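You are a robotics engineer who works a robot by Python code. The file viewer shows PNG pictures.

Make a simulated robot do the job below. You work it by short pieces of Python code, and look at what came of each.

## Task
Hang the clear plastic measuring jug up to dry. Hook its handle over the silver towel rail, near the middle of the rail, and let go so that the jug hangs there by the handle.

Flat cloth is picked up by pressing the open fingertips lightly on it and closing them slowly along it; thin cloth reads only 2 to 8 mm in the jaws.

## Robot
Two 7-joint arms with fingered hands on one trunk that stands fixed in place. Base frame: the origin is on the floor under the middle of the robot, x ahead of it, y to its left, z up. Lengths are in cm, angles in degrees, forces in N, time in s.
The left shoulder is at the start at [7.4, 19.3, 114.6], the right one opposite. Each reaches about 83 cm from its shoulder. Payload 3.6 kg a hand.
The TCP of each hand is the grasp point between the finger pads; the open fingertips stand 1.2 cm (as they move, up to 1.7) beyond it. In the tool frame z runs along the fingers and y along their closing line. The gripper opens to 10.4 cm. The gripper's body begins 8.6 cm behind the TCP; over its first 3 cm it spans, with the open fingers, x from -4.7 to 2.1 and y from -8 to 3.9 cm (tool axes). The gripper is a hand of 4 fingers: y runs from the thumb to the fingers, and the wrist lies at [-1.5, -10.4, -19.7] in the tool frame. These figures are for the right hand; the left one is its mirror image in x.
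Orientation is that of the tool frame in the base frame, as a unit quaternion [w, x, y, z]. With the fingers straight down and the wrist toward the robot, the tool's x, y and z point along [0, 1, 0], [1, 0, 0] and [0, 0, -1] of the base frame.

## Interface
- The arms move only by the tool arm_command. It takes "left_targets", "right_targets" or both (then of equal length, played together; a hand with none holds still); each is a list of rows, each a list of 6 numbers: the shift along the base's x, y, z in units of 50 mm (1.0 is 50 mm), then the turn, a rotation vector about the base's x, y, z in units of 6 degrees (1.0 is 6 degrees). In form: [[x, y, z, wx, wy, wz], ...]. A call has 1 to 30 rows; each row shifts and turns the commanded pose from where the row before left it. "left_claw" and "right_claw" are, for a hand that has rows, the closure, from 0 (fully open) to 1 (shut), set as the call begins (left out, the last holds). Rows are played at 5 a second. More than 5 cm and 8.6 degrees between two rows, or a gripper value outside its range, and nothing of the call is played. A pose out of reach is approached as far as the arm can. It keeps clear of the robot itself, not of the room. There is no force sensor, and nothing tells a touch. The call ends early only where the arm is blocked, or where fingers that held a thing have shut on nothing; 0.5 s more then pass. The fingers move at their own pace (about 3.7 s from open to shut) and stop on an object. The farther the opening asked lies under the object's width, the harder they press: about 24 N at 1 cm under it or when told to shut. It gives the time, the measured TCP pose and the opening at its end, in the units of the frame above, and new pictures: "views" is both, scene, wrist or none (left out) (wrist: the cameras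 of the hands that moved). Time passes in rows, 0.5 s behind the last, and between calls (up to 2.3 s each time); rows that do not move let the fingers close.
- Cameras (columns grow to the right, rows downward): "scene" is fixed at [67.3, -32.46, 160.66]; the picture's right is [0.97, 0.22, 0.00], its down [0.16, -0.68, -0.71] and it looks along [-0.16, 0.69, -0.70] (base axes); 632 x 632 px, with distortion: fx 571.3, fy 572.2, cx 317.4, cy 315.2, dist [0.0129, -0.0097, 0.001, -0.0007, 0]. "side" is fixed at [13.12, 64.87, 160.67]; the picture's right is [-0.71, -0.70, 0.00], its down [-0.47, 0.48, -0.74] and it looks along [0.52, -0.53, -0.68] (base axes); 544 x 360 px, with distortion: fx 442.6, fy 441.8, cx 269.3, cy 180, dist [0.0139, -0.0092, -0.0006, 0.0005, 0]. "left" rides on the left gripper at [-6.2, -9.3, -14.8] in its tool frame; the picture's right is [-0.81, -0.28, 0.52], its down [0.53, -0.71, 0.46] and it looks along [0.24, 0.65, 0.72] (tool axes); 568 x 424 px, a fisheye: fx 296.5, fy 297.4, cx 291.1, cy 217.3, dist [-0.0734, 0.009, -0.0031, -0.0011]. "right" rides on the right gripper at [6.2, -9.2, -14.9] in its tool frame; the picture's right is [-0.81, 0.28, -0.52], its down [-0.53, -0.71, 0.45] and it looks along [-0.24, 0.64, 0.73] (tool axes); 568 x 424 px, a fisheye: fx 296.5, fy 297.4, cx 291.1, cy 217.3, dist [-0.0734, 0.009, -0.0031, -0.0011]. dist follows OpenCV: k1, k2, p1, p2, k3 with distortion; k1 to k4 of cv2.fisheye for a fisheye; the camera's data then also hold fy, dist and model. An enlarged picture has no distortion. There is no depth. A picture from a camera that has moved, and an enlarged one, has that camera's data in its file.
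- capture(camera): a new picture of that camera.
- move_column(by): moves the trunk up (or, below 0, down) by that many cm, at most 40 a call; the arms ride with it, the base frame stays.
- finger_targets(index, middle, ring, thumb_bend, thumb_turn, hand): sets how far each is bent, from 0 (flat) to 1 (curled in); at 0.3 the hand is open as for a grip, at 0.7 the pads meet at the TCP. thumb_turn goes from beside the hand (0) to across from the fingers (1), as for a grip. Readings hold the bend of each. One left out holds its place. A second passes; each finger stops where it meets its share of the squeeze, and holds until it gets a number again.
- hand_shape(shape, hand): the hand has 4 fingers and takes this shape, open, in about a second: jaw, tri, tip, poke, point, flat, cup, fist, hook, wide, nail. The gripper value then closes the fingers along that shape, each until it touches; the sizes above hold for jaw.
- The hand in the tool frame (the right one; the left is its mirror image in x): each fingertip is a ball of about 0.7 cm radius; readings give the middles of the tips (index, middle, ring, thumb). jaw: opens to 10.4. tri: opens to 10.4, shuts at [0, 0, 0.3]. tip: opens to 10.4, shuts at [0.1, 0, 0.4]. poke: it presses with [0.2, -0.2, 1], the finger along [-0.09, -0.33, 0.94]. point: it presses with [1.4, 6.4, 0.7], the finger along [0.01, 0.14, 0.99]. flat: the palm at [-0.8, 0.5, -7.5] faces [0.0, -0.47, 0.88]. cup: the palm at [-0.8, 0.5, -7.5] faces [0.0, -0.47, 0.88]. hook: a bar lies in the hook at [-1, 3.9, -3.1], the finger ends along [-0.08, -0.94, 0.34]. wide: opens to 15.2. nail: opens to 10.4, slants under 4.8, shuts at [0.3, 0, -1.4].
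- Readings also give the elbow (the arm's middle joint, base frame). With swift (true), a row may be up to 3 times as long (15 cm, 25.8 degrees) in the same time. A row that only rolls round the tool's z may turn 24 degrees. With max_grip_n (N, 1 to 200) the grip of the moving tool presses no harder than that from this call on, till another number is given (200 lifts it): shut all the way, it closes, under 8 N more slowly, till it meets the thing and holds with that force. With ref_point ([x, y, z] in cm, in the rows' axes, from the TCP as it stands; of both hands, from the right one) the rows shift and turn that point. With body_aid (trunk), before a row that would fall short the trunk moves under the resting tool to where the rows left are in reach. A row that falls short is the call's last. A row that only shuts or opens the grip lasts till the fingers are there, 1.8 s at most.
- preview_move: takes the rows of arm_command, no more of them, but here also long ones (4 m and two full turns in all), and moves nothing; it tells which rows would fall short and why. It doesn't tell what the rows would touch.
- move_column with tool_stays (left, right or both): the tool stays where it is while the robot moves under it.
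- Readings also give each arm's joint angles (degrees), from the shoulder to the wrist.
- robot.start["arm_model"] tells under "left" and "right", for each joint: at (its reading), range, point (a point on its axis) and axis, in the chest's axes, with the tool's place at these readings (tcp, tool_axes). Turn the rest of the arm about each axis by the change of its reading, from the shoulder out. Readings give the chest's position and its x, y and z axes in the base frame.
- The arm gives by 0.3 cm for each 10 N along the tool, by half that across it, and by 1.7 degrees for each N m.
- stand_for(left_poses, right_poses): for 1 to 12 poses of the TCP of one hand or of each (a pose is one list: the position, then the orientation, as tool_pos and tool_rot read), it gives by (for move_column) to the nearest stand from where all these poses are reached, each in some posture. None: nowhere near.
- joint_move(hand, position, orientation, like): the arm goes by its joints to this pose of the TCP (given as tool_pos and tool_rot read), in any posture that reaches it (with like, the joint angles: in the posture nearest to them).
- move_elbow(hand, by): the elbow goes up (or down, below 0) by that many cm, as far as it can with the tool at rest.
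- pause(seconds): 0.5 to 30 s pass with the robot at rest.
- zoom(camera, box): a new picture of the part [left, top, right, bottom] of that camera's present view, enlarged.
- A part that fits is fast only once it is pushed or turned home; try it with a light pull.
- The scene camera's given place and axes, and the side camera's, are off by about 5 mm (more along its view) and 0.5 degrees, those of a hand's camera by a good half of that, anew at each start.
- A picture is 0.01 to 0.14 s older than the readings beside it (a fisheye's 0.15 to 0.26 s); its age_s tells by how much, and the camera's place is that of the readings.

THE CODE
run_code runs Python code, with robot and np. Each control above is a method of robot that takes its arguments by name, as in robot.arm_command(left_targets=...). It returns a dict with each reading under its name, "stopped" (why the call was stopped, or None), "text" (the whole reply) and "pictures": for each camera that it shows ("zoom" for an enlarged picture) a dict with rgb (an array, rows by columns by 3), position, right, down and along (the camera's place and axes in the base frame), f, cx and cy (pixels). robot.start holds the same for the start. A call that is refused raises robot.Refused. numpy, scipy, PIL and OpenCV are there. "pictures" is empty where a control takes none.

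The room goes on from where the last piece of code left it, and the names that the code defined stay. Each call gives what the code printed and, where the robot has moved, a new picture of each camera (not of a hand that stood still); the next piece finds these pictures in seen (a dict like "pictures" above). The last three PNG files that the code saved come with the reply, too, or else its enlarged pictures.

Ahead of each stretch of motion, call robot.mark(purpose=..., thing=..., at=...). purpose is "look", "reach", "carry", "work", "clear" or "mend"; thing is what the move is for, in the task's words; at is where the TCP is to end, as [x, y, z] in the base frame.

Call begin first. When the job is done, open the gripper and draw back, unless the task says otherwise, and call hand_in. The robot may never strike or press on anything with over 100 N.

Request:
begin()

```text
The code runs in /workdir/runs/start0.
time: 0.0
left_tool_pos: [37.84, 33.19, 130.97]
left_tool_rot: [-0.001, 0.706, 0.708, 0.0]
left_gripper_width: 10.37
left_shape: jaw
left_bend: [0.3, 0.3, 0.3, 0.3, 0.97]
left_fingertips: [[-0.62, 5.77, 0.32], [1.11, 5.91, 0.48], [2.82, 6.0, 0.04], [0.04, -5.93, 0.2]]
left_joint angles: [37.4, 121.6, 39.4, 97.4, 117.7, -91.9, 26.1]
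left_elbow: [7.23, 44.66, 132.82]
right_tool_pos: [45.47, -0.29, 122.32]
right_tool_rot: [0.001, 0.707, 0.707, 0.001]
right_gripper_width: 10.37
right_shape: jaw
right_bend: [0.3, 0.3, 0.3, 0.3, 0.97]
right_fingertips: [[0.55, 5.81, 0.29], [-1.08, 5.86, 0.45], [-2.79, 5.92, -0.02], [-0.03, -5.95, 0.17]]
right_joint angles: [146.5, 20.4, -67.5, 101.1, -96.4, 110.2, -102.3]
right_elbow: [34.14, -27.64, 129.14]
trunk travel left (down, up): [-37.9, 15.7]
chest position: [5.69, -0.09, 115.6]
chest axes: [[0.8679, 0.0, -0.4967], [0.0, 1.0, 0.0], [0.4967, 0.0, 0.8679]]
at 0 s; pictures: scene, right, left, side
```

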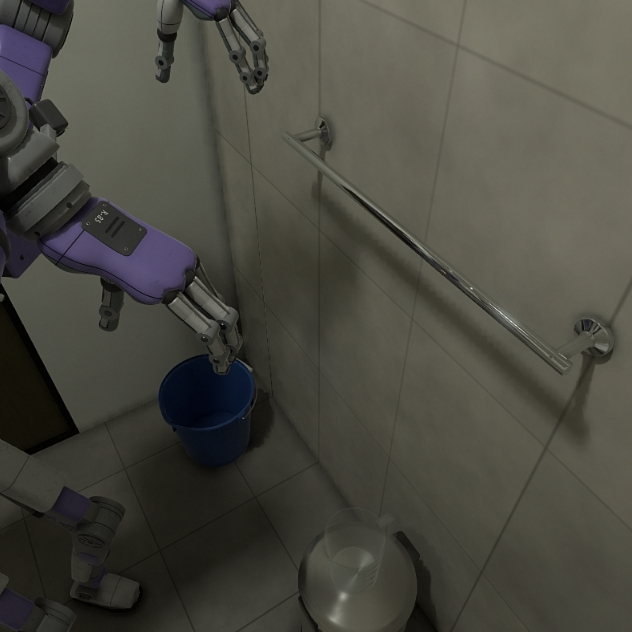

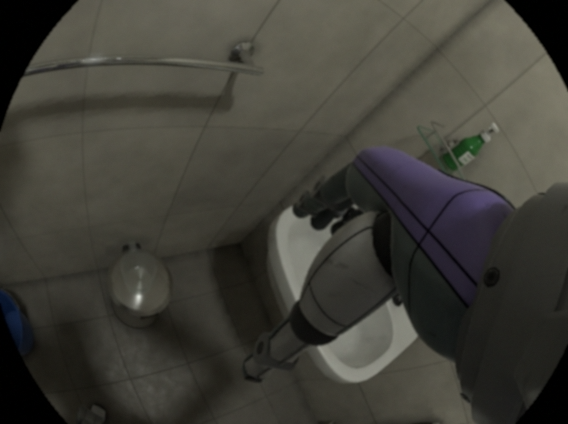

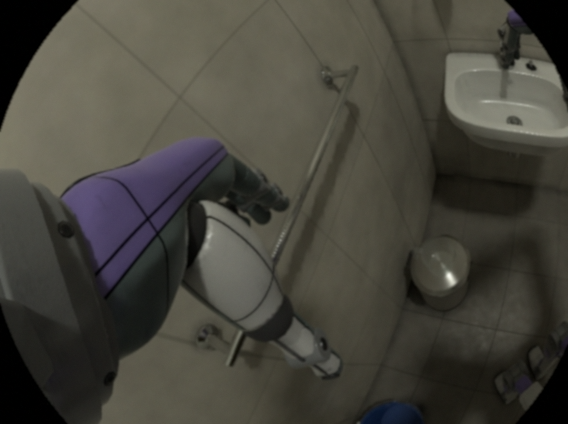

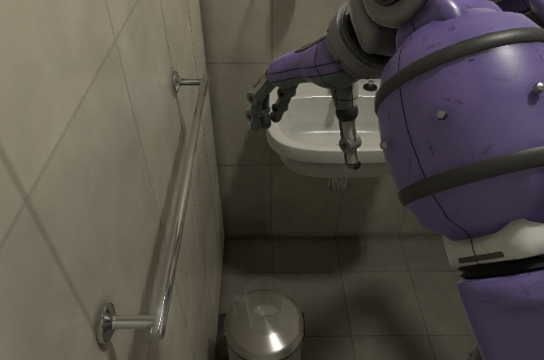

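```python
import json
print(robot.start.keys())
for k,v in robot.start['pictures'].items():
    print(k,{a:(b if a!='rgb' else b.shape) for a,b in v.items()})
print(robot.start['arm_model'])
z1=robot.zoom(camera='scene',box=[290,480,440,630])
z2=robot.zoom(camera='side',box=[215,270,305,360])
z3=robot.zoom(camera='left',box=[400,225,490,315])
```

```text
dict_keys(['stopped', 'text', 'time', 'left_tool_pos', 'left_tool_rot', 'left_gripper_width', 'left_shape', 'left_bend', 'left_fingertips', 'left_joint angles', 'left_elbow', 'right_tool_pos', 'right_tool_rot', 'right_gripper_width', 'right_shape', 'right_bend', 'right_fingertips', 'right_joint angles', 'right_elbow', 'trunk travel left (down, up)', 'chest position', 'chest axes', 'pictures', 'arm_model'])
scene {'position': array([ 67.3 , -32.46, 160.66]), 'right': array([0.9745, 0.2244, 0.    ]), 'down': array([ 0.1575, -0.684 , -0.7122]), 'along': array([-0.1598,  0.6941, -0.702 ]), 'f': 571.3, 'cx': 317.4, 'cy': 315.2, 'fy': 572.2, 'dist': array([ 0.0129, -0.0097,  0.001 , -0.0007,  0.    ]), 'model': 'radial', 'age_s': 0.087, 'rgb': (632, 632, 3)}
right {'position': array([ 36.1 ,   5.88, 137.15]), 'right': array([ 0.2733, -0.811 ,  0.5174]), 'down': array([-0.7133, -0.5317, -0.4566]), 'along': array([ 0.6454, -0.2443, -0.7238]), 'f': 296.5, 'cx': 291.1, 'cy': 217.3, 'fy': 297.4, 'dist': array([-0.0734,  0.009 , -0.0031, -0.0011]), 'model': 'fisheye', 'age_s': 0.219, 'rgb': (424, 568, 3)}
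left {'position': array([ 28.8 ,  26.8 , 145.95]), 'right': array([-0.2735, -0.8113, -0.5165]), 'down': array([-0.7136,  0.5313, -0.4566]), 'along': array([ 0.6449,  0.2437, -0.7243]), 'f': 296.5, 'cx': 291.1, 'cy': 217.3, 'fy': 297.4, 'dist': array([-0.0734,  0.009 , -0.0031, -0.0011]), 'model': 'fisheye', 'age_s': 0.209, 'rgb': (424, 568, 3)}
side {'position': array([ 13.12,  64.87, 160.67]), 'right': array([-0.7131, -0.7011,  0.    ]), 'down': array([-0.4742,  0.4823, -0.7365]), 'along': array([ 0.5164, -0.5252, -0.6764]), 'f': 442.6, 'cx': 269.3, 'cy': 180.0, 'fy': 441.8, 'dist': array([ 0.0139, -0.0092, -0.0006,  0.0005,  0.    ]), 'model': 'radial', 'age_s': 0.068, 'rgb': (360, 544, 3)}
{'left': {'at': [37.44, 121.58, 39.35, 97.36, 117.68, -91.86, 26.08], 'range': [[-66.0, 170.0], [-23.0, 147.0], [-147.0, 147.0], [2.0, 144.0], [-164.0, 164.0], [-115.0, 115.0], [-172.0, 172.0]], 'point': [[2.0, 12.46, 0.0], [2.0, 19.26, 0.0], [-0.98, 27.23, 3.89], [-7.1, 44.87, 15.59], [-4.93, 43.17, 24.86], [1.42, 34.58, 41.28], [6.47, 34.58, 39.11]], 'axis': [[0.0, -1.0, 0.0], [0.794, 0.0, 0.6079], [0.3184, -0.8519, -0.4158], [0.9039, 0.405, -0.1376], [-0.3241, 0.4385, -0.8383], [-0.1727, -0.8986, -0.4033], [-0.9191, -0.0002, 0.394]], 'slides': [False, False, False, False, False, False, False], 'tcp': [20.29, 33.08, 29.35], 'tool_axes': [[-0.0006, 1.0, -0.0008], [0.8678, 0.0009, 0.4969], [0.4969, -0.0004, -0.8678]]}, 'right': {'at': [146.47, 20.4, -67.46, 101.1, -96.36, 110.24, -102.35], 'range': [[-66.0, 170.0], [-23.0, 147.0], [-147.0, 147.0], [2.0, 144.0], [-164.0, 164.0], [-115.0, 115.0], [-172.0, 172.0]], 'point': [[2.0, -12.46, 0.0], [2.0, -19.26, 0.0], [6.84, -22.52, 7.31], [17.74, -27.61, 25.78], [16.94, -19.68, 31.24], [12.26, -1.73, 37.52], [17.32, -1.73, 35.36]], 'axis':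 [[0.0, -1.0, 0.0], [0.8336, 0.0, -0.5523], [0.5177, -0.3486, 0.7813], [-0.8438, -0.3593, 0.3987], [-0.2387, 0.9166, 0.3207], [-0.3842, 0.2142, -0.8981], [0.9194, -0.0003, -0.3934]], 'slides': [False, False, False, False, False, False, False], 'tcp': [31.14, -0.23, 25.6], 'tool_axes': [[0.0004, 1.0, 0.0001], [0.8675, -0.0004, 0.4975], [0.4975, -0.0001, -0.8675]]}}
at 0 s; pictures: 002_zoom.png, 003_zoom.png, 004_zoom.png
```

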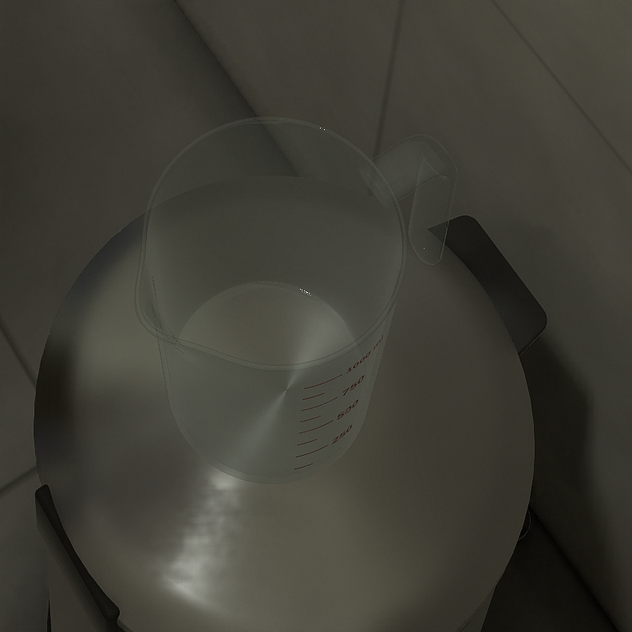

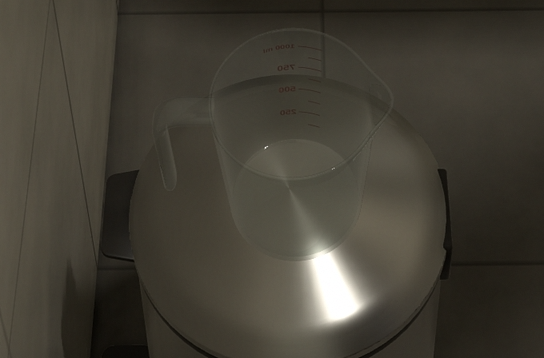

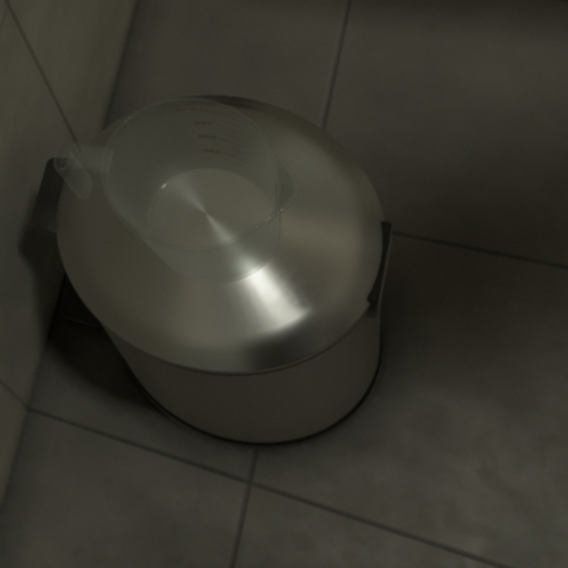

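```python
import cv2
from PIL import Image, ImageDraw
from scipy.spatial.transform import Rotation as Rot
def P(r,k='zoom'): return r['pictures'][k]
def ray(c,u,v):
    K=np.array([[c['f'],0,c['cx']],[0,c.get('fy',c['f']),c['cy']],[0,0,1.]])
    pt=np.array([[[u,v]]],float)
    m=c.get('model')
    if m=='fisheye': x,y=cv2.fisheye.undistortPoints(pt,K,np.array(c['dist'],float))[0,0]
    elif m=='radial': x,y=cv2.undistortPoints(pt,K,np.array(c['dist'],float))[0,0]
    else: x,y=(u-c['cx'])/c['f'],(v-c['cy'])/c.get('fy',c['f'])
    d=np.array(c['along'])+x*np.array(c['right'])+y*np.array(c['down'])
    return np.array(c['position'],float),d/np.linalg.norm(d)
def proj(c,X):
    X=np.atleast_2d(np.array(X,float))-np.array(c['position'])
    Q=np.stack([X@np.array(c['right']),X@np.array(c['down']),X@np.array(c['along'])],1)
    K=np.array([[c['f'],0,c['cx']],[0,c.get('fy',c['f']),c['cy']],[0,0,1.]])
    m=c.get('model')
    if m=='fisheye': return cv2.fisheye.projectPoints(Q[None],np.zeros(3),np.zeros(3),K,np.array(c['dist'],float))[0][0]
    if m=='radial': return cv2.projectPoints(Q,np.zeros(3),np.zeros(3),K,np.array(c['dist'],float))[0][:,0]
    return np.stack([K[0,0]*Q[:,0]/Q[:,2]+K[0,2],K[1,1]*Q[:,1]/Q[:,2]+K[1,2]],1)
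def tri(*obs):
    A=np.zeros((3,3));b=np.zeros(3);rs=[]
    for c,u,v in obs:
        o,d=ray(c,u,v);M=np.eye(3)-np.outer(d,d);A+=M;b+=M@o;rs.append((o,M))
    X=np.linalg.solve(A,b)
    return X.round(2),[round(float(np.linalg.norm(M@(X-o))),2) for o,M in rs]
def enh(c,name,lo=1,hi=99.5,scale=1.5,gamma=0.8):
    a=c['rgb'].astype(float);l,h=np.percentile(a,lo),np.percentile(a,hi)
    a=(np.clip((a-l)/(h-l),0,1)**gamma*255).astype(np.uint8)
    im=Image.fromarray(a); im=im.resize((int(im.width*scale),int(im.height*scale)),Image.BICUBIC)
    if name: im.save(name)
    return im
for z in (z1,z2,z3):
    print({a:(b if a!='rgb' else b.shape) for a,b in P(z).items()})
Z1,Z2,Z3=P(z1),P(z2),P(z3)
S=robot.start['pictures']
print('handle tip',tri((Z1,431,264),(Z2,169,190),(Z3,87,197)))
print('lid centre',tri((Z1,288,387),(Z2,286,179),(Z3,205,213)))
print('spout',tri((Z1,143,325),(Z2,394,100),(Z3,295,192)))
print('rail right end',tri((S['scene'],566,369),(S['side'],206,79),(S['left'],356,67),(S['right'],263,72)))
print('rail left end',tri((S['scene'],285,134),(S['side'],158,336),(S['left'],229,364)))
z4=robot.zoom(camera='right',box=[95,235,185,325]);Z4=P(z4)
enh(Z1,'a.png',hi=97);enh(Z2,'b.png',hi=96,scale=2);enh(Z4,'c.png',hi=98)
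```

```text
{'position': array([ 67.3 , -32.46, 160.66]), 'right': array([0.9745, 0.2244, 0.    ]), 'down': array([ 0.1575, -0.684 , -0.7122]), 'along': array([-0.1598,  0.6941, -0.702 ]), 'f': 2410.6, 'cx': 115.2, 'cy': -690.6, 'age_s': 0.087, 'rgb': (632, 632, 3)}
{'position': array([ 13.12,  64.87, 160.67]), 'right': array([-0.7131, -0.7011,  0.    ]), 'down': array([-0.4742,  0.4823, -0.7365]), 'along': array([ 0.5164, -0.5252, -0.6764]), 'f': 1764.4, 'cx': 309.0, 'cy': -359.5, 'age_s': 0.068, 'rgb': (358, 544, 3)}
{'position': array([ 28.8 ,  26.8 , 145.95]), 'right': array([-0.2735, -0.8113, -0.5165]), 'down': array([-0.7136,  0.5313, -0.4566]), 'along': array([ 0.6449,  0.2437, -0.7243]), 'f': 1138.0, 'cx': -442.9, 'cy': 20.6, 'age_s': 0.209, 'rgb': (568, 568, 3)}
handle tip (array([70.37, 22.21, 40.26]), [0.9, 0.65, 0.69])
lid centre (array([64.63, 15.01, 39.65]), [0.58, 0.41, 0.67])
spout (array([58.16, 10.85, 53.21]), [0.57, 0.66, 0.7])
rail right end (array([ 84.32,  12.38, 112.12]), [0.87, 1.11, 0.95, 0.39])
rail left end (array([ 40.72,  55.74, 113.  ]), [0.88, 0.61, 0.53])
at 0 s; pictures: a.png, b.png, c.png
```

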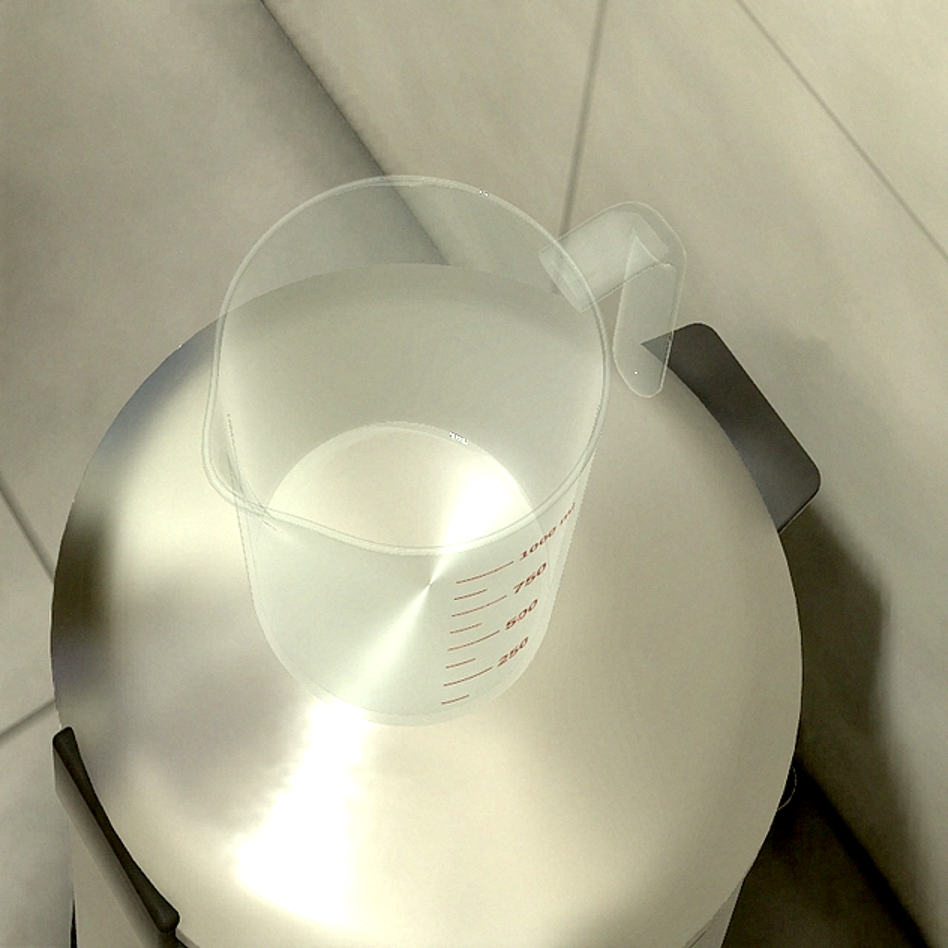

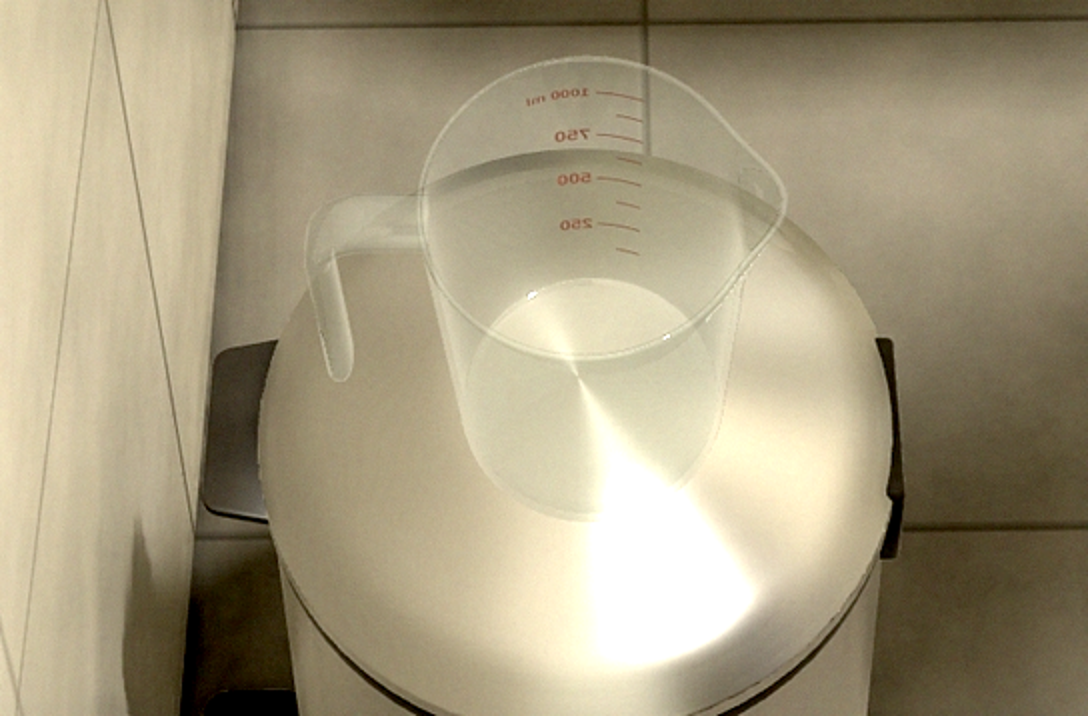

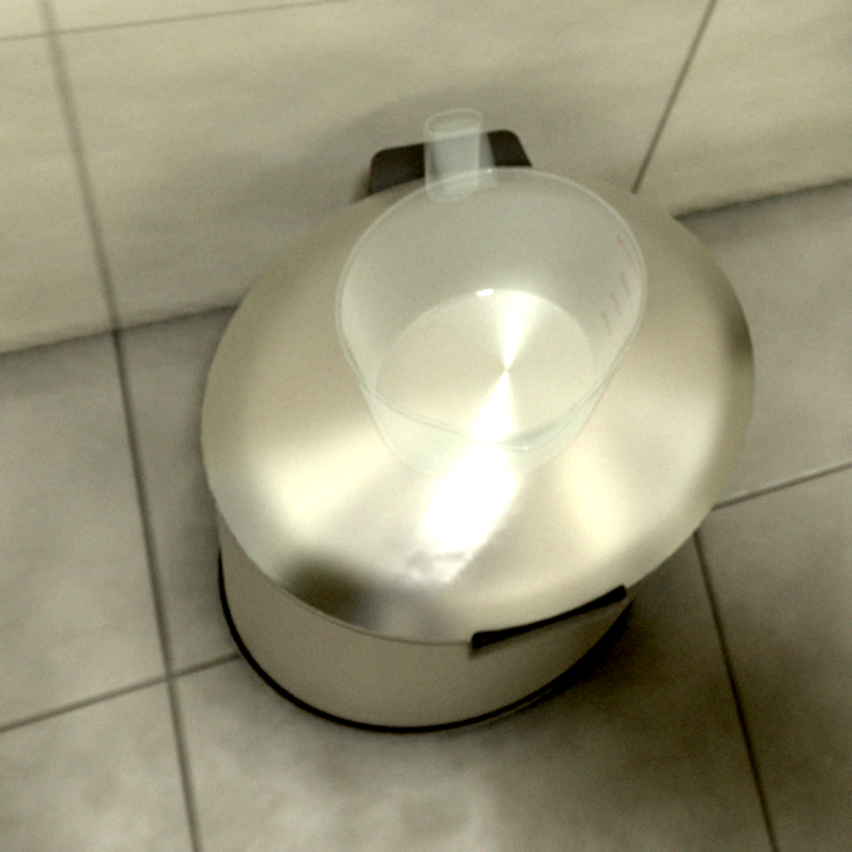

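```python
R1=P(robot.zoom(camera='scene',box=[520,290,630,400]))
R2=P(robot.zoom(camera='scene',box=[255,90,365,200]))
R3=P(robot.zoom(camera='side',box=[145,50,235,110]))
R4=P(robot.zoom(camera='side',box=[88,294,188,360]))
R5=P(robot.zoom(camera='left',box=[300,45,380,125]))
R6=P(robot.zoom(camera='left',box=[180,305,260,385]))
R7=P(robot.zoom(camera='right',box=[205,20,285,100]))
def cat(ims,name):
    W=sum(i.width for i in ims);H=max(i.height for i in ims);o=Image.new('RGB',(W,H));x=0
    for i in ims:o.paste(i,(x,0));print(name,x,i.size);x+=i.width
    o.save(name)
cat([enh(c,None,scale=1) for c in (R1,R2)],'a.png')
cat([enh(c,None,scale=1) for c in (R3,R4)],'b.png')
cat([enh(c,None,scale=1) for c in (R5,R6,R7)],'c.png')
```

```text
a.png 0 (632, 632)
a.png 632 (632, 632)
b.png 0 (544, 358)
b.png 544 (544, 358)
c.png 0 (568, 568)
c.png 568 (568, 568)
c.png 1136 (568, 568)
at 0 s; pictures: a.png, b.png, c.png
```

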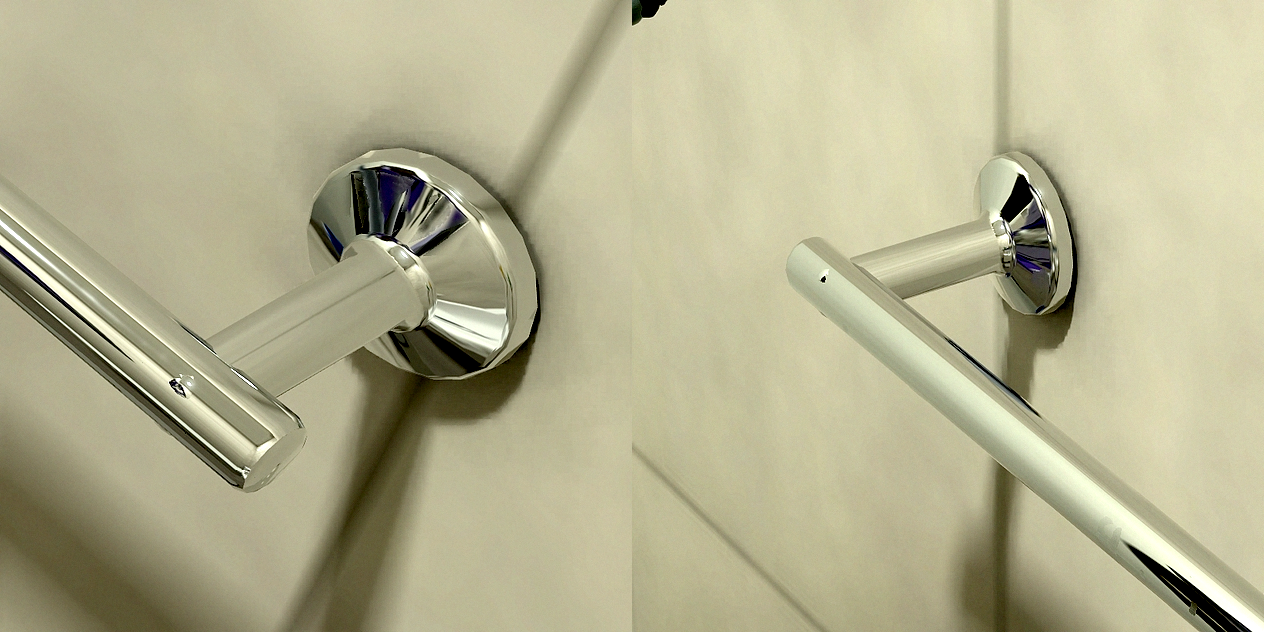

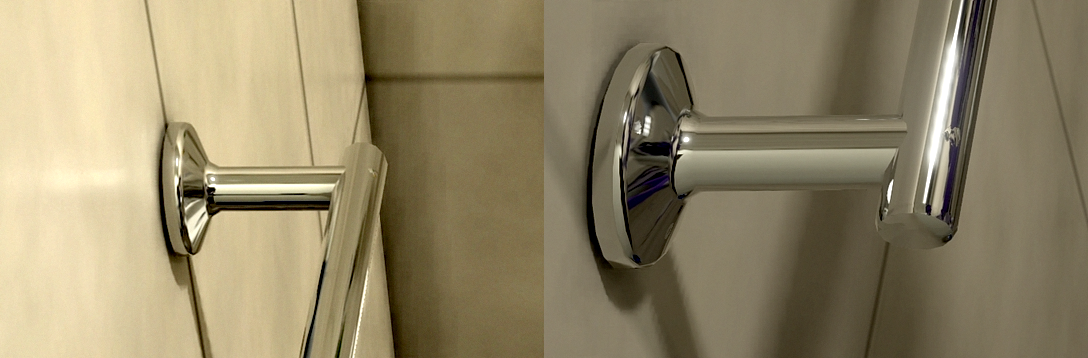

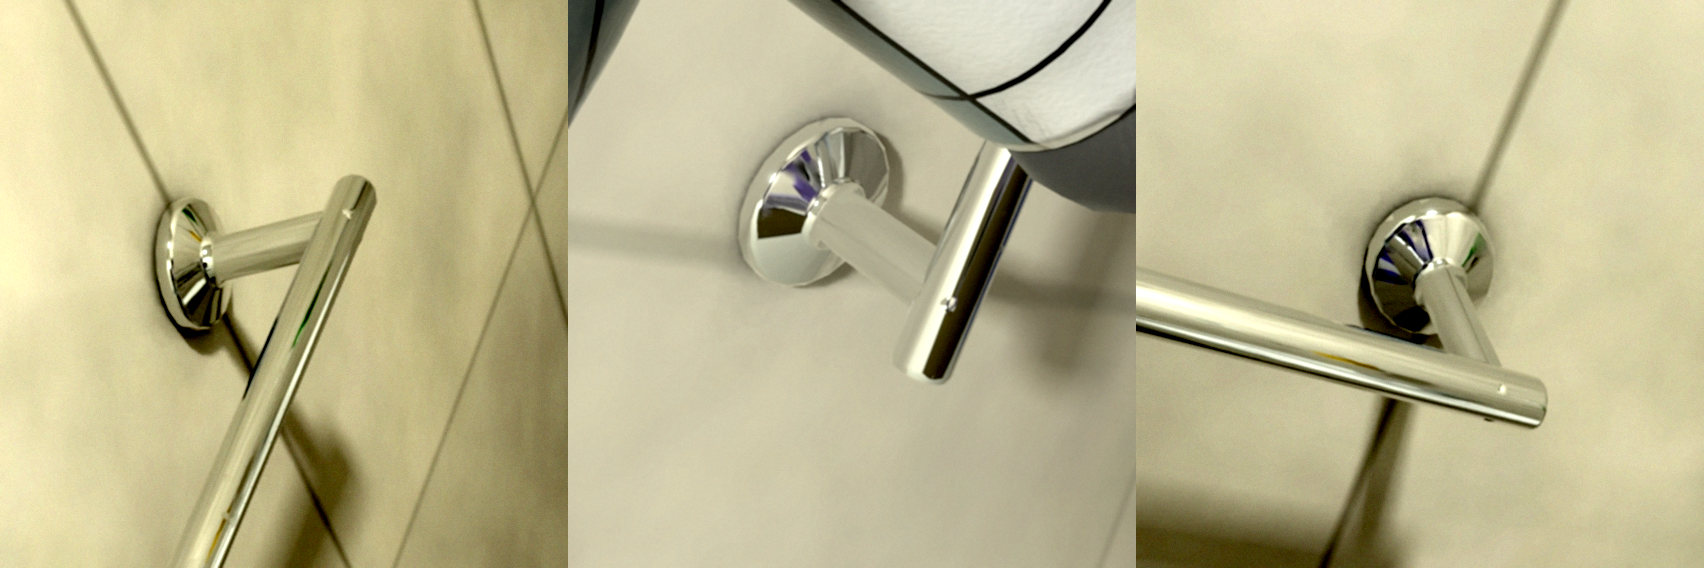

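```python
from scipy.optimize import least_squares
obs={ # name: list of (camname, cam, u, v, sigma px)
'nubR':[('scene',R1,181,384,3),('side',R3,373,172,3),('left',R5,348,213,3),('right',R7,366,388,3)],
'nubL':[('scene',R2,192,277,3),('side',R4,409,135,3),('left',R6,381,304,3)],
'endR':[('scene',R1,275,459,4),('side',R3,365,157,5),('left',R5,357,192,5),('right',R7,404,404,5)],
'endL':[('scene',R2,178,262,6),('side',R4,372,230,4),('left',R6,353,370,5)],
'postR':[('scene',R1,388,285,6),('side',R3,211,189,5),('left',R5,216,260,5),('right',R7,305,284,5)],
'postL':[('scene',R2,362,245,6),('side',R4,141,154,6),('left',R6,267,214,6)],
'wallR':[('scene',R1,430,259,8),('side',R3,180,188,6),('left',R5,188,264,6),('right',R7,293,263,6)],
'wallL':[('scene',R2,397,232,6),('side',R4,88,155,8),('left',R6,243,199,8)],
'lid':[('scene',Z1,430/1.5,585/1.5,2),('side',Z2,578/2,372/2,2),('left',Z3,206,214,2),('right',Z4,506/1.5,371/1.5,2)],
'htip':[('scene',Z1,643/1.5,388/1.5,4),('side',Z2,340/2,372/2,3),('left',Z3,85,192,3)],
}
names=list(obs)
cams=['scene','side','left','right']
def adj(c,p):
    c2=dict(c);Rm=Rot.from_rotvec(np.radians(p[3:])).as_matrix()
    c2['position']=np.array(c['position'])+p[:3]
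    for k in('right','down','along'):c2[k]=Rm@np.array(c[k])
    return c2
sig={'scene':(.5,.5),'side':(.5,.5),'left':(.28,.3),'right':(.28,.3)}
def BA(obs,fixed={}):
    names=list(obs)
    X0=[fixed[n][0] if n in fixed else tri(*[(c,u,v) for _,c,u,v,_ in obs[n]])[0] for n in names]
    def res(x):
        r=[];cp={k:x[6*i:6*i+6] for i,k in enumerate(cams)};X=dict(zip(names,x[6*len(cams):].reshape(-1,3)))
        for k in cams:r+=list(cp[k][:3]/sig[k][0])+list(cp[k][3:]/sig[k][1])
        for n in names:
            for k,c,u,v,s in obs[n]: r+=list((proj(adj(c,cp[k]),X[n])[0]-[u,v])/s)
            if n in fixed: r+=list((X[n]-fixed[n][0])/fixed[n][1])
        r.append((X['nubR'][2]-X['nubL'][2])/0.05)
        return np.array(r)
    s=least_squares(res,np.concatenate([np.zeros(6*len(cams))]+X0))
    cp={k:s.x[6*i:6*i+6] for i,k in enumerate(cams)};X=dict(zip(names,s.x[6*len(cams):].reshape(-1,3)))
    sd=np.sqrt(np.diag(np.linalg.inv(s.jac.T@s.jac)))[6*len(cams):].reshape(-1,3)
    print('cost',s.cost)
    for k in cp:print(k,cp[k].round(2))
    for n,d in zip(names,sd):print(n,X[n].round(2),d.round(2),[(proj(adj(c,cp[k]),X[n])[0]-[u,v]).round(0).tolist() for k,c,u,v,_ in obs[n]])
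    return cp,X
cp,X=BA(obs)
H1=P(robot.zoom(camera='scene',box=[80,240,260,420]))
H2=P(robot.zoom(camera='scene',box=[140,0,280,140]))
H3=P(robot.zoom(camera='side',box=[235,80,385,180]))
def q2R(q): return Rot.from_quat([q[1],q[2],q[3],q[0]])
def R2q(R): 
    q=R.as_quat(); return [float(q[3]),float(q[0]),float(q[1]),float(q[2])]
def tips(st,h): return np.array(st[h+'_tool_pos'])+q2R(st[h+'_tool_rot']).apply(np.array(st[h+'_fingertips']))
ims=[]
for k,c in(('scene',H1),('scene',H2),('side',H3)):
    im=enh(c,None,scale=1);d=ImageDraw.Draw(im)
    for h in('left','right'):
        T=tips(robot.start,h)
        for col,cc in(('red',c),('lime',adj(c,cp[k]))):
            for t,(u,v) in zip(T,proj(cc,T)):
                r=0.7*c['f']/((t-c['position'])@c['along']);d.ellipse([u-r,v-r,u+r,v+r],outline=col)
    ims.append(im)
cat(ims,'a.png')
```

```text
cost 5.52953617524382
scene [-0.26  0.12 -0.34 -0.42  0.19  0.31]
side [-0.33 -0.    0.59 -0.32 -0.2  -0.14]
left [-0.01  0.07 -0.23 -0.02  0.19 -0.  ]
right [ 0.19 -0.11  0.16 -0.01 -0.35 -0.14]
nubR [ 82.17  13.06 113.22] [0.38 0.25 0.32] [[0.0, -0.0], [0.0, -1.0], [0.0, 1.0], [1.0, -0.0]]
nubL [ 41.5   53.59 113.22] [0.25 0.33 0.32] [[-0.0, 0.0], [-0.0, 0.0], [0.0, -0.0]]
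endR [ 83.94  12.02 112.69] [0.39 0.27 0.34] [[-0.0, 1.0], [1.0, 0.0], [-0.0, -1.0], [-1.0, -2.0]]
endL [ 40.53  55.34 112.63] [0.26 0.35 0.35] [[-1.0, 2.0], [0.0, -0.0], [-2.0, -0.0]]
postR [ 86.45  17.26 112.57] [0.42 0.27 0.35] [[-0.0, -1.0], [-1.0, -2.0], [-0.0, 1.0], [-0.0, 2.0]]
postL [ 45.71  57.86 112.6 ] [0.29 0.37 0.36] [[2.0, -1.0], [1.0, 0.0], [-0.0, 1.0]]
wallR [ 87.28  18.1  112.62] [0.43 0.28 0.36] [[-1.0, 0.0], [-3.0, -2.0], [2.0, 2.0], [1.0, -1.0]]
wallL [ 46.52  58.72 112.65] [0.3  0.38 0.37] [[-0.0, 0.0], [0.0, -0.0], [-1.0, 0.0]]
lid [64.05 14.34 39.55] [0.42 0.36 0.97] [[0.0, -0.0], [1.0, 1.0], [0.0, -1.0], [0.0, -0.0]]
htip [69.79 21.48 41.53] [0.47 0.38 1.  ] [[-1.0, 0.0], [-1.0, -0.0], [1.0, -0.0]]
a.png 0 (632, 632)
a.png 632 (632, 632)
a.png 1264 (544, 358)
at 0 s; pictures: a.png
```

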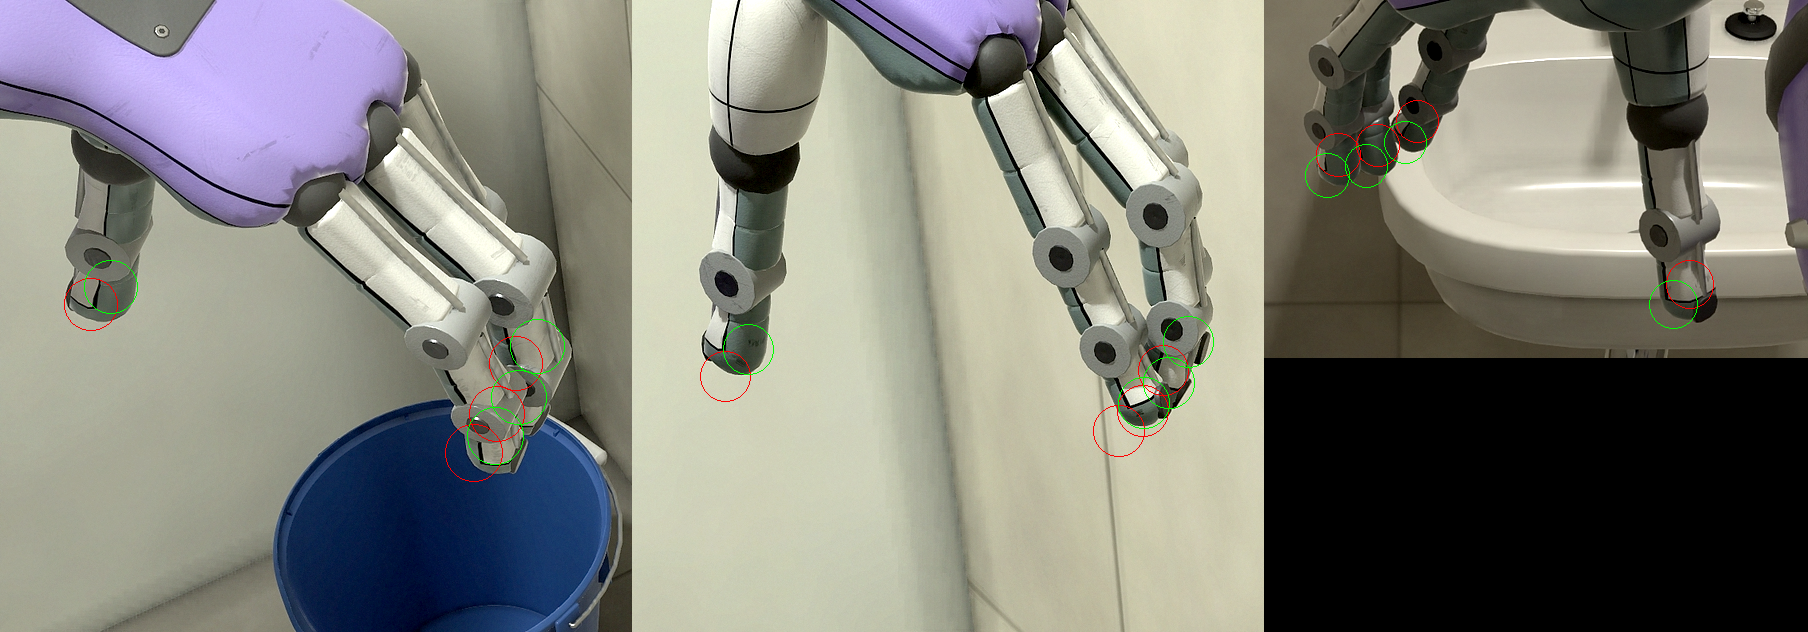

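```python
TL,TR=tips(robot.start,'left'),tips(robot.start,'right')
obs.update({'rth':[('scene',H1,100,293,5)],'rring':[('scene',H1,498,446,5)],
 'lth':[('scene',H2,102,343,5),('side',H3,426,297,5)],'lidx':[('scene',H2,509,402,5)],'lring':[('side',H3,76,165,5)]})
fixed={'rth':(TR[3],.15),'rring':(TR[2],.15),'lth':(TL[3],.15),'lidx':(TL[0],.15),'lring':(TL[2],.15)}
def onz(c,u,v,z):
    o,d=ray(c,u,v);return o+d*(z-o[2])/d[2]
# floor corners
print(onz(adj(Z3,cp['left']),251,483,0),onz(adj(Z4,cp['right']),170/1.5,678/1.5,0),onz(adj(S['scene'],cp['scene']),257,497,0))
print(onz(adj(Z3,cp['left']),29,409,0),onz(adj(Z4,cp['right']),116/1.5,329/1.5,0),onz(adj(S['scene'],cp['scene']),319,462,0))
obs['fl1']=[('left',Z3,251,483,2),('right',Z4,170/1.5,678/1.5,2),('scene',S['scene'],256.5,497,1)]
fixed['fl1']=(onz(adj(Z3,cp['left']),251,483,0),np.array([50,50,.1]))
cp,X=BA(obs,fixed)
A1,A2,A3,A4=adj(Z1,cp['scene']),adj(Z2,cp['side']),adj(Z3,cp['left']),adj(Z4,cp['right'])
rim1=np.array([(400,177),(330,188),(262,236),(224,305),(483,193),(560,250),(598,315),(608,375),(595,445),(550,508),(490,542),(420,553)])/1.5
rim2=np.array([(590,56),(520,70),(460,110),(424,170),(418,215),(435,280),(490,333),(585,358),(650,348),(650,66)])/2
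rim4=np.array([(500,168),(430,183),(370,230),(337,300),(352,365),(570,180),(625,225),(647,285),(635,345)])/1.5
def fitc(sets,x0):
    def r(x):
        return np.concatenate([[np.linalg.norm(onz(c,u,v,x[2])[:2]-x[:2])-x[3] for u,v in pts] for c,pts in sets])
    s=least_squares(r,x0);return s.x.round(2),np.abs(s.fun).max().round(2)
rim=fitc([(A1,rim1),(A2,rim2),(A4,rim4)],[63,15,53,6]);print('rim',rim)
b1=np.array([(400,422),(330,440),(280,485),(460,432),(525,485),(400,724),(330,707),(270,650),(480,708),(535,650)])/1.5
b2=np.array([(590,278),(531,293),(490,325),(660,296),(590,521),(520,503),(475,455),(680,490),(715,440)])/2
print('base',fitc([(A1,b1),(A2,b2)],[63,15,40,5]))
print('spout',tri((A1,212/1.5,487/1.5),(A2,788/2,197/2),(A4,527/1.5,450/1.5)))
J1=P(robot.zoom(camera='scene',box=[362,500,412,550]))
J2=P(robot.zoom(camera='side',box=[212,286,262,326]))
cat([enh(J1,None,scale=1.2),enh(J2,None,scale=2)],'a.png')
print(J1['f'],J2['f'])
```

```text
[50.67707982 22.63428967  0.        ] [50.79036089 22.84807465  0.        ] [29.45149968 44.46727785  0.        ]
[66.60617799 38.59698934  0.        ] [6.69786176e+01 3.88658404e+01 2.84217094e-14] [44.93597968 60.19084809  0.        ]
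cost 1497.0958277832253
scene [-3.11 -1.55  6.29 -4.04 -3.56 -1.92]
side [-3.89  1.21  7.64  4.32  1.64  2.86]
left [ 2.54  0.3  -1.36  1.38  2.14  3.04]
right [-0.6   1.57 -0.51  0.57  0.55 -0.13]
nubR [ 88.4   16.49 107.6 ] [0.22 0.19 0.18] [[-4.0, 9.0], [-1.0, -7.0], [-11.0, 0.0], [-7.0, 2.0]]
nubL [ 43.01  58.98 107.55] [0.17 0.21 0.18] [[-3.0, -16.0], [-2.0, 1.0], [11.0, -5.0]]
endR [ 90.64  15.41 106.93] [0.24 0.21 0.22] [[-5.0, 7.0], [-2.0, -11.0], [-12.0, -6.0], [-11.0, -3.0]]
endL [ 41.89  61.11 106.65] [0.19 0.23 0.23] [[-7.0, -16.0], [-2.0, 3.0], [12.0, -8.0]]
postR [ 93.69  21.29 106.72] [0.27 0.23 0.24] [[-13.0, 13.0], [-6.0, -10.0], [-17.0, -7.0], [-4.0, 5.0]]
postL [ 47.94  64.5  106.33] [0.21 0.26 0.26] [[6.0, -18.0], [6.0, 11.0], [12.0, -11.0]]
wallR [ 94.69  22.24 106.72] [0.3  0.24 0.26] [[-17.0, 16.0], [-8.0, -9.0], [-15.0, -7.0], [-2.0, 4.0]]
wallL [ 48.92  65.58 106.16] [0.23 0.29 0.28] [[5.0, -13.0], [9.0, 14.0], [15.0, -13.0]]
lid [72.64 17.82  3.94] [0.41 0.37 0.79] [[-5.0, -8.0], [1.0, 11.0], [-8.0, 10.0], [34.0, -3.0]]
htip [80.6  26.39  6.86] [0.47 0.4  0.92] [[-4.0, 2.0], [-1.0, -1.0], [-3.0, -1.0]]
rth [ 38.94  -0.93 122.01] [0.12 0.13 0.14] [[22.0, -14.0]]
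rring [ 51.21  -3.59 122.06] [0.12 0.13 0.14] [[9.0, -16.0]]
lth [ 31.94  33.21 130.2 ] [0.11 0.13 0.11] [[-8.0, -11.0], [-6.0, -12.0]]
lidx [ 44.05  32.59 130.4 ] [0.12 0.14 0.12] [[-13.0, -7.0]]
lring [ 44.2   36.65 130.78] [0.13 0.13 0.14] [[29.0, -9.0]]
fl1 [47.18 27.54  0.3 ] [0.38 0.38 0.1 ] [[5.0, 9.0], [-24.0, -2.0], [18.0, 24.0]]
rim (array([69.63, 19.2 , 27.24,  7.45]), np.float64(2.49))
base (array([-53.34, -33.42, 167.58, 117.5 ]), np.float64(0.03))
spout (array([62.76, 12.89, 27.87]), [1.3, 1.24, 2.25])
a.png 0 (758, 758)
a.png 758 (1088, 716)
7228.1 3968.0
at 0 s; pictures: a.png
```

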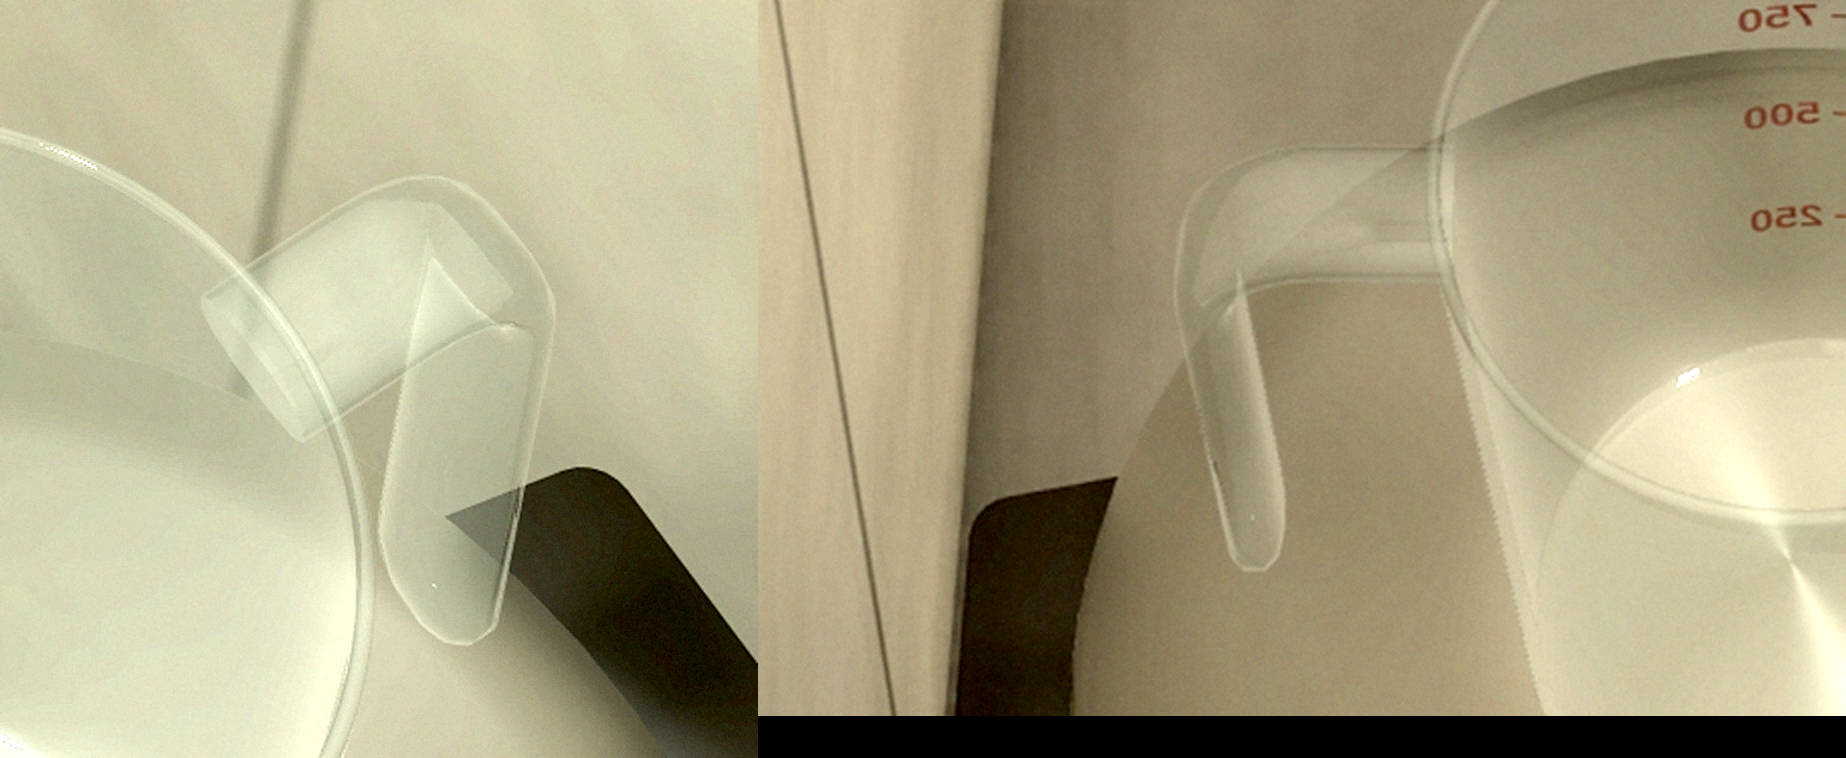

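```python
obs['fl1']=obs['fl1'][:2]
obs['fl2']=[('left',Z3,29,409,3),('right',Z4,116/1.5,329/1.5,3)]
fixed['fl2']=(np.array([66.7,38.7,0]),np.array([50,50,.2]))
cp,X=BA(obs,fixed)
A1,A2,A3,A4=adj(Z1,cp['scene']),adj(Z2,cp['side']),adj(Z3,cp['left']),adj(Z4,cp['right'])
rim=fitc([(A1,rim1),(A2,rim2),(A4,rim4)],[63,15,53,6]);print('rim',rim)
print('base',fitc([(A1,b1),(A2,b2)],[63,15,40,5]))
print('spout',tri((A1,212/1.5,487/1.5),(A2,788/2,197/2),(A4,527/1.5,450/1.5)))
B1,B2=adj(J1,cp['scene']),adj(J2,cp['side'])
print('root',tri((B1,255/1.2,367/1.2),(B2,(1455-758)/2,213/2),(A4,456/1.5,190/1.5)))
print('tip',tri((B1,462/1.2,625/1.2),(B2,(1254-758)/2,555/2),(A3,86,193)))
print('bend',tri((B1,470/1.2,260/1.2),(B2,(1235-758)/2,232/2),(A4,453/1.5,122/1.5)))
# rail diameter
for c,k,w,pt in((R1,'scene',np.hypot(306-245,428-491),X['endR']),(R4,'side',957-878,X['endL'])):
    c=adj(c,cp[k]);print(w*((pt-c['position'])@c['along'])/c['f'])
```

```text
cost 9.07134005228362
scene [-0.4   0.39 -0.44 -0.46  0.14  0.14]
side [-0.15  0.34  0.45 -0.28 -0.17 -0.24]
left [ 0.1   0.23 -0.34  0.07  0.23 -0.01]
right [ 0.22 -0.01  0.06  0.02 -0.31 -0.01]
nubR [ 82.21  13.3  113.05] [0.21 0.19 0.17] [[0.0, -0.0], [1.0, -1.0], [0.0, 2.0], [1.0, -0.0]]
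nubL [ 41.64  53.9  113.05] [0.15 0.21 0.17] [[-0.0, 0.0], [0.0, 0.0], [-0.0, -0.0]]
endR [ 83.98  12.25 112.53] [0.23 0.2  0.2 ] [[0.0, 1.0], [1.0, -1.0], [-0.0, -0.0], [-2.0, -1.0]]
endL [ 40.68  55.66 112.46] [0.17 0.22 0.21] [[-1.0, 2.0], [0.0, 0.0], [-2.0, -1.0]]
postR [ 86.51  17.5  112.41] [0.25 0.22 0.21] [[-0.0, -1.0], [-1.0, -2.0], [-0.0, 1.0], [-0.0, 2.0]]
postL [ 45.86  58.17 112.42] [0.19 0.25 0.23] [[2.0, -1.0], [1.0, 1.0], [0.0, 0.0]]
wallR [ 87.34  18.34 112.45] [0.27 0.23 0.23] [[-1.0, 0.0], [-3.0, -2.0], [2.0, 2.0], [1.0, -0.0]]
wallL [ 46.68  59.03 112.47] [0.2  0.27 0.25] [[-0.0, 0.0], [0.0, 0.0], [-0.0, -0.0]]
lid [64.12 14.62 39.21] [0.32 0.28 0.68] [[-0.0, -0.0], [1.0, 1.0], [1.0, -1.0], [0.0, -1.0]]
htip [69.91 21.76 41.2 ] [0.37 0.31 0.72] [[-1.0, 0.0], [-1.0, -0.0], [1.0, -0.0]]
rth [ 39.46  -0.36 122.14] [0.12 0.13 0.13] [[2.0, -0.0]]
rring [ 51.48  -3.1  122.31] [0.12 0.13 0.14] [[-2.0, -2.0]]
lth [ 31.8   33.19 130.86] [0.11 0.13 0.11] [[1.0, 2.0], [-2.0, -1.0]]
lidx [ 43.66  32.6  130.64] [0.12 0.14 0.12] [[-1.0, -0.0]]
lring [ 43.82  35.96 130.97] [0.13 0.13 0.13] [[-2.0, 2.0]]
fl1 [50.67 23.04  0.  ] [0.39 0.39 0.1 ] [[-0.0, -0.0], [0.0, 0.0]]
fl2 [66.72 39.02  0.  ] [0.44 0.44 0.2 ] [[-1.0, -1.0], [-0.0, 1.0]]
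rim (array([62.71, 15.52, 53.43,  5.97]), np.float64(0.25))
base (array([63.17, 14.93, 39.13,  4.99]), np.float64(0.17))
spout (array([57.66, 10.54, 53.46]), [0.1, 0.12, 0.19])
root (array([66.59, 19.67, 52.23]), [0.18, 0.17, 0.32])
tip (array([69.95, 21.79, 41.01]), [0.17, 0.13, 0.08])
bend (array([69.25, 21.95, 51.64]), [0.04, 0.03, 0.06])
1.6372662835822562
1.712983142934064
at 0 s; pictures: none, as the robot has not moved
```

```python
nv=np.array([1,1,0])/2**.5; tv=np.array([1,-1,0])/2**.5; up=np.array([0,0,1.])
def W(n,t,z): return n*nv+t*tv+z*up
def ntz(p): p=np.array(p); return np.stack([p@nv,p@tv,p@up],-1).round(2)
for k in X: print(k,ntz(X[k]))
def onplane(c,u,v,p0,nn):
    o,d=ray(c,u,v);return o+d*((p0-o)@nn)/(d@nn)
pn=tv+0.05*up
for nm,(u,v) in dict(outer_top=(1176,285),outer_mid=(1200,420),inner_top=(1243,300),inner_mid=(1270,420),inner_low=(1285,510),outer_low=(1225,530),tip=(1254,571),root=(1455,213),rim=(1430,190)).items():
    print(nm,ntz(onplane(B2,(u-758)/2,v/2,W(55.3,33.37,53.4),pn)))
Rg=Rot.from_matrix(np.stack([up,tv,nv],1))
print(np.linalg.det(np.stack([up,tv,nv],1)),R2q(Rg))
def pitch(a,R=Rg): return Rot.from_rotvec(np.radians(a)*tv)*R   # + : fingers point upward
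print(pitch(10).apply([0,0,1]))
def pose(p,R): return [float(a) for a in p]+R2q(R)
for nm,ps in dict(grasp=[pose(W(56,33.7,47),Rg)],pre=[pose(W(44,33.7,48),Rg),pose(W(56,33.7,47),Rg)],top=[pose(W(61,20,122),Rg)],hang=[pose(W(61,20,122),Rg),pose(W(61,20,109),Rg),pose(W(63,20,105),pitch(28)),pose(W(50,20,99),pitch(28))]).items():
    print(nm,robot.stand_for(right_poses=ps)['text'])
```

```text
nubR [ 67.54  48.73 113.05]
nubL [ 67.55  -8.67 113.05]
endR [ 68.05  50.72 112.53]
endL [ 68.12 -10.59 112.46]
postR [ 73.54  48.8  112.41]
postL [ 73.56  -8.71 112.42]
wallR [ 74.73  48.79 112.45]
wallL [ 74.75  -8.73 112.47]
lid [55.68 35.01 39.21]
htip [64.81 34.05 41.2 ]
rth [ 27.65  28.16 122.14]
rring [ 34.22  38.59 122.31]
lth [ 45.95  -0.98 130.86]
lidx [ 53.92   7.82 130.64]
lring [ 56.41   5.55 130.97]
fl1 [52.12 19.54  0.  ]
fl2 [74.77 19.59  0.  ]
outer_top [65.5  33.54 50.01]
outer_mid [65.37 33.76 45.69]
inner_top [64.45 33.56 49.52]
inner_mid [64.22 33.76 45.67]
inner_low [64.13 33.91 42.66]
outer_low [65.17 33.94 42.01]
tip [64.76 34.01 40.59]
root [60.96 33.43 52.14]
rim [61.33 33.4  52.85]
0.9999999999999999 [-0.27059805007309845, 0.6532814824381882, 0.27059805007309845, 0.6532814824381882]
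[0.69636424 0.69636424 0.17364818]
grasp by: -30.0
pre by: None
top by: 0.0
hang by: None
at 0 s; pictures: scene, side
```

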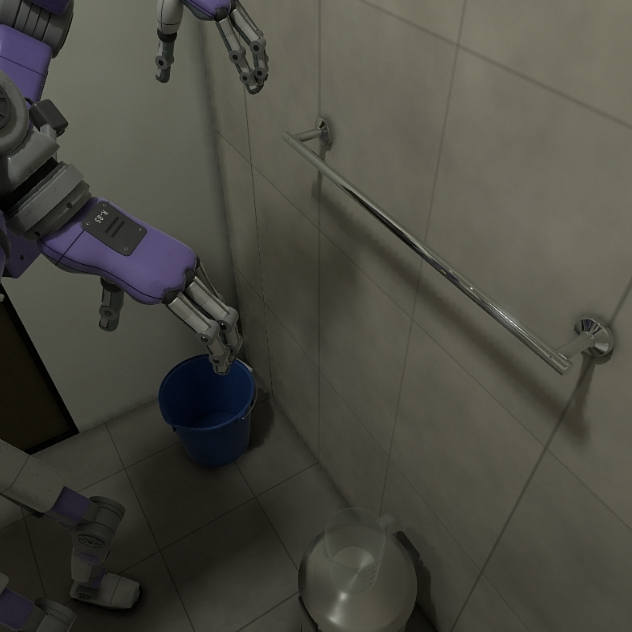

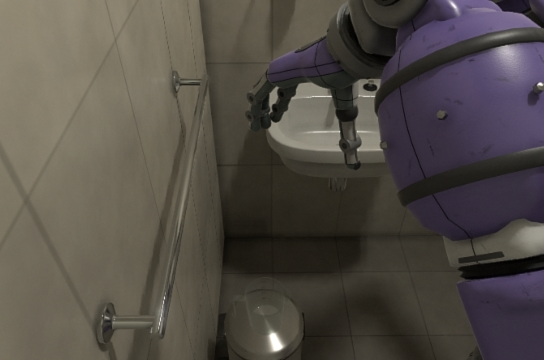

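```python
import time
def yaw(a,R): return Rot.from_rotvec([0,0,np.radians(a)])*R
def sf(ps,h='right'):
    return robot.stand_for(**{h+'_poses':ps})['by']
t0=time.time()
for yw in (-15,0,15,30):
  for pt in (0,-15):
    R=yaw(yw,pitch(pt));zt=R.apply([0,0,1])
    g=W(55.3,33.7,47)+0.5*zt
    Rh=pitch(28,R);zh=Rh.apply([0,0,1])
    print(yw,pt,'grasp',sf([pose(g,R)]),'pre',sf([pose(g-11*zt+up,R)]),'top',sf([pose(W(61,20,122),R)]),'low',sf([pose(W(61,20,109),R)]),'tilt',sf([pose(W(63,20,105),Rh)]),'back',sf([pose(W(63,20,105)-11*zh,Rh)]),round(time.time()-t0))
```

```text
-15 0 grasp None pre None top None low None tilt None back None 1
-15 -15 grasp -30.0 pre -20.0 top None low None tilt None back 0.0 1
0 0 grasp -30.0 pre None top 0.0 low -10.0 tilt None back -20.0 2
0 -15 grasp -30.0 pre -20.0 top 0.0 low 0.0 tilt -10.0 back -10.0 3
15 0 grasp -30.0 pre -30.0 top 0.0 low 0.0 tilt -30.0 back -20.0 3
15 -15 grasp None pre -20.0 top 0.0 low 0.0 tilt -20.0 back 0.0 4
30 0 grasp -30.0 pre -30.0 top 0.0 low 0.0 tilt -30.0 back -10.0 5
30 -15 grasp -30.0 pre -30.0 top 0.0 low 0.0 tilt -20.0 back 0.0 6
at 0 s; pictures: scene, side
```

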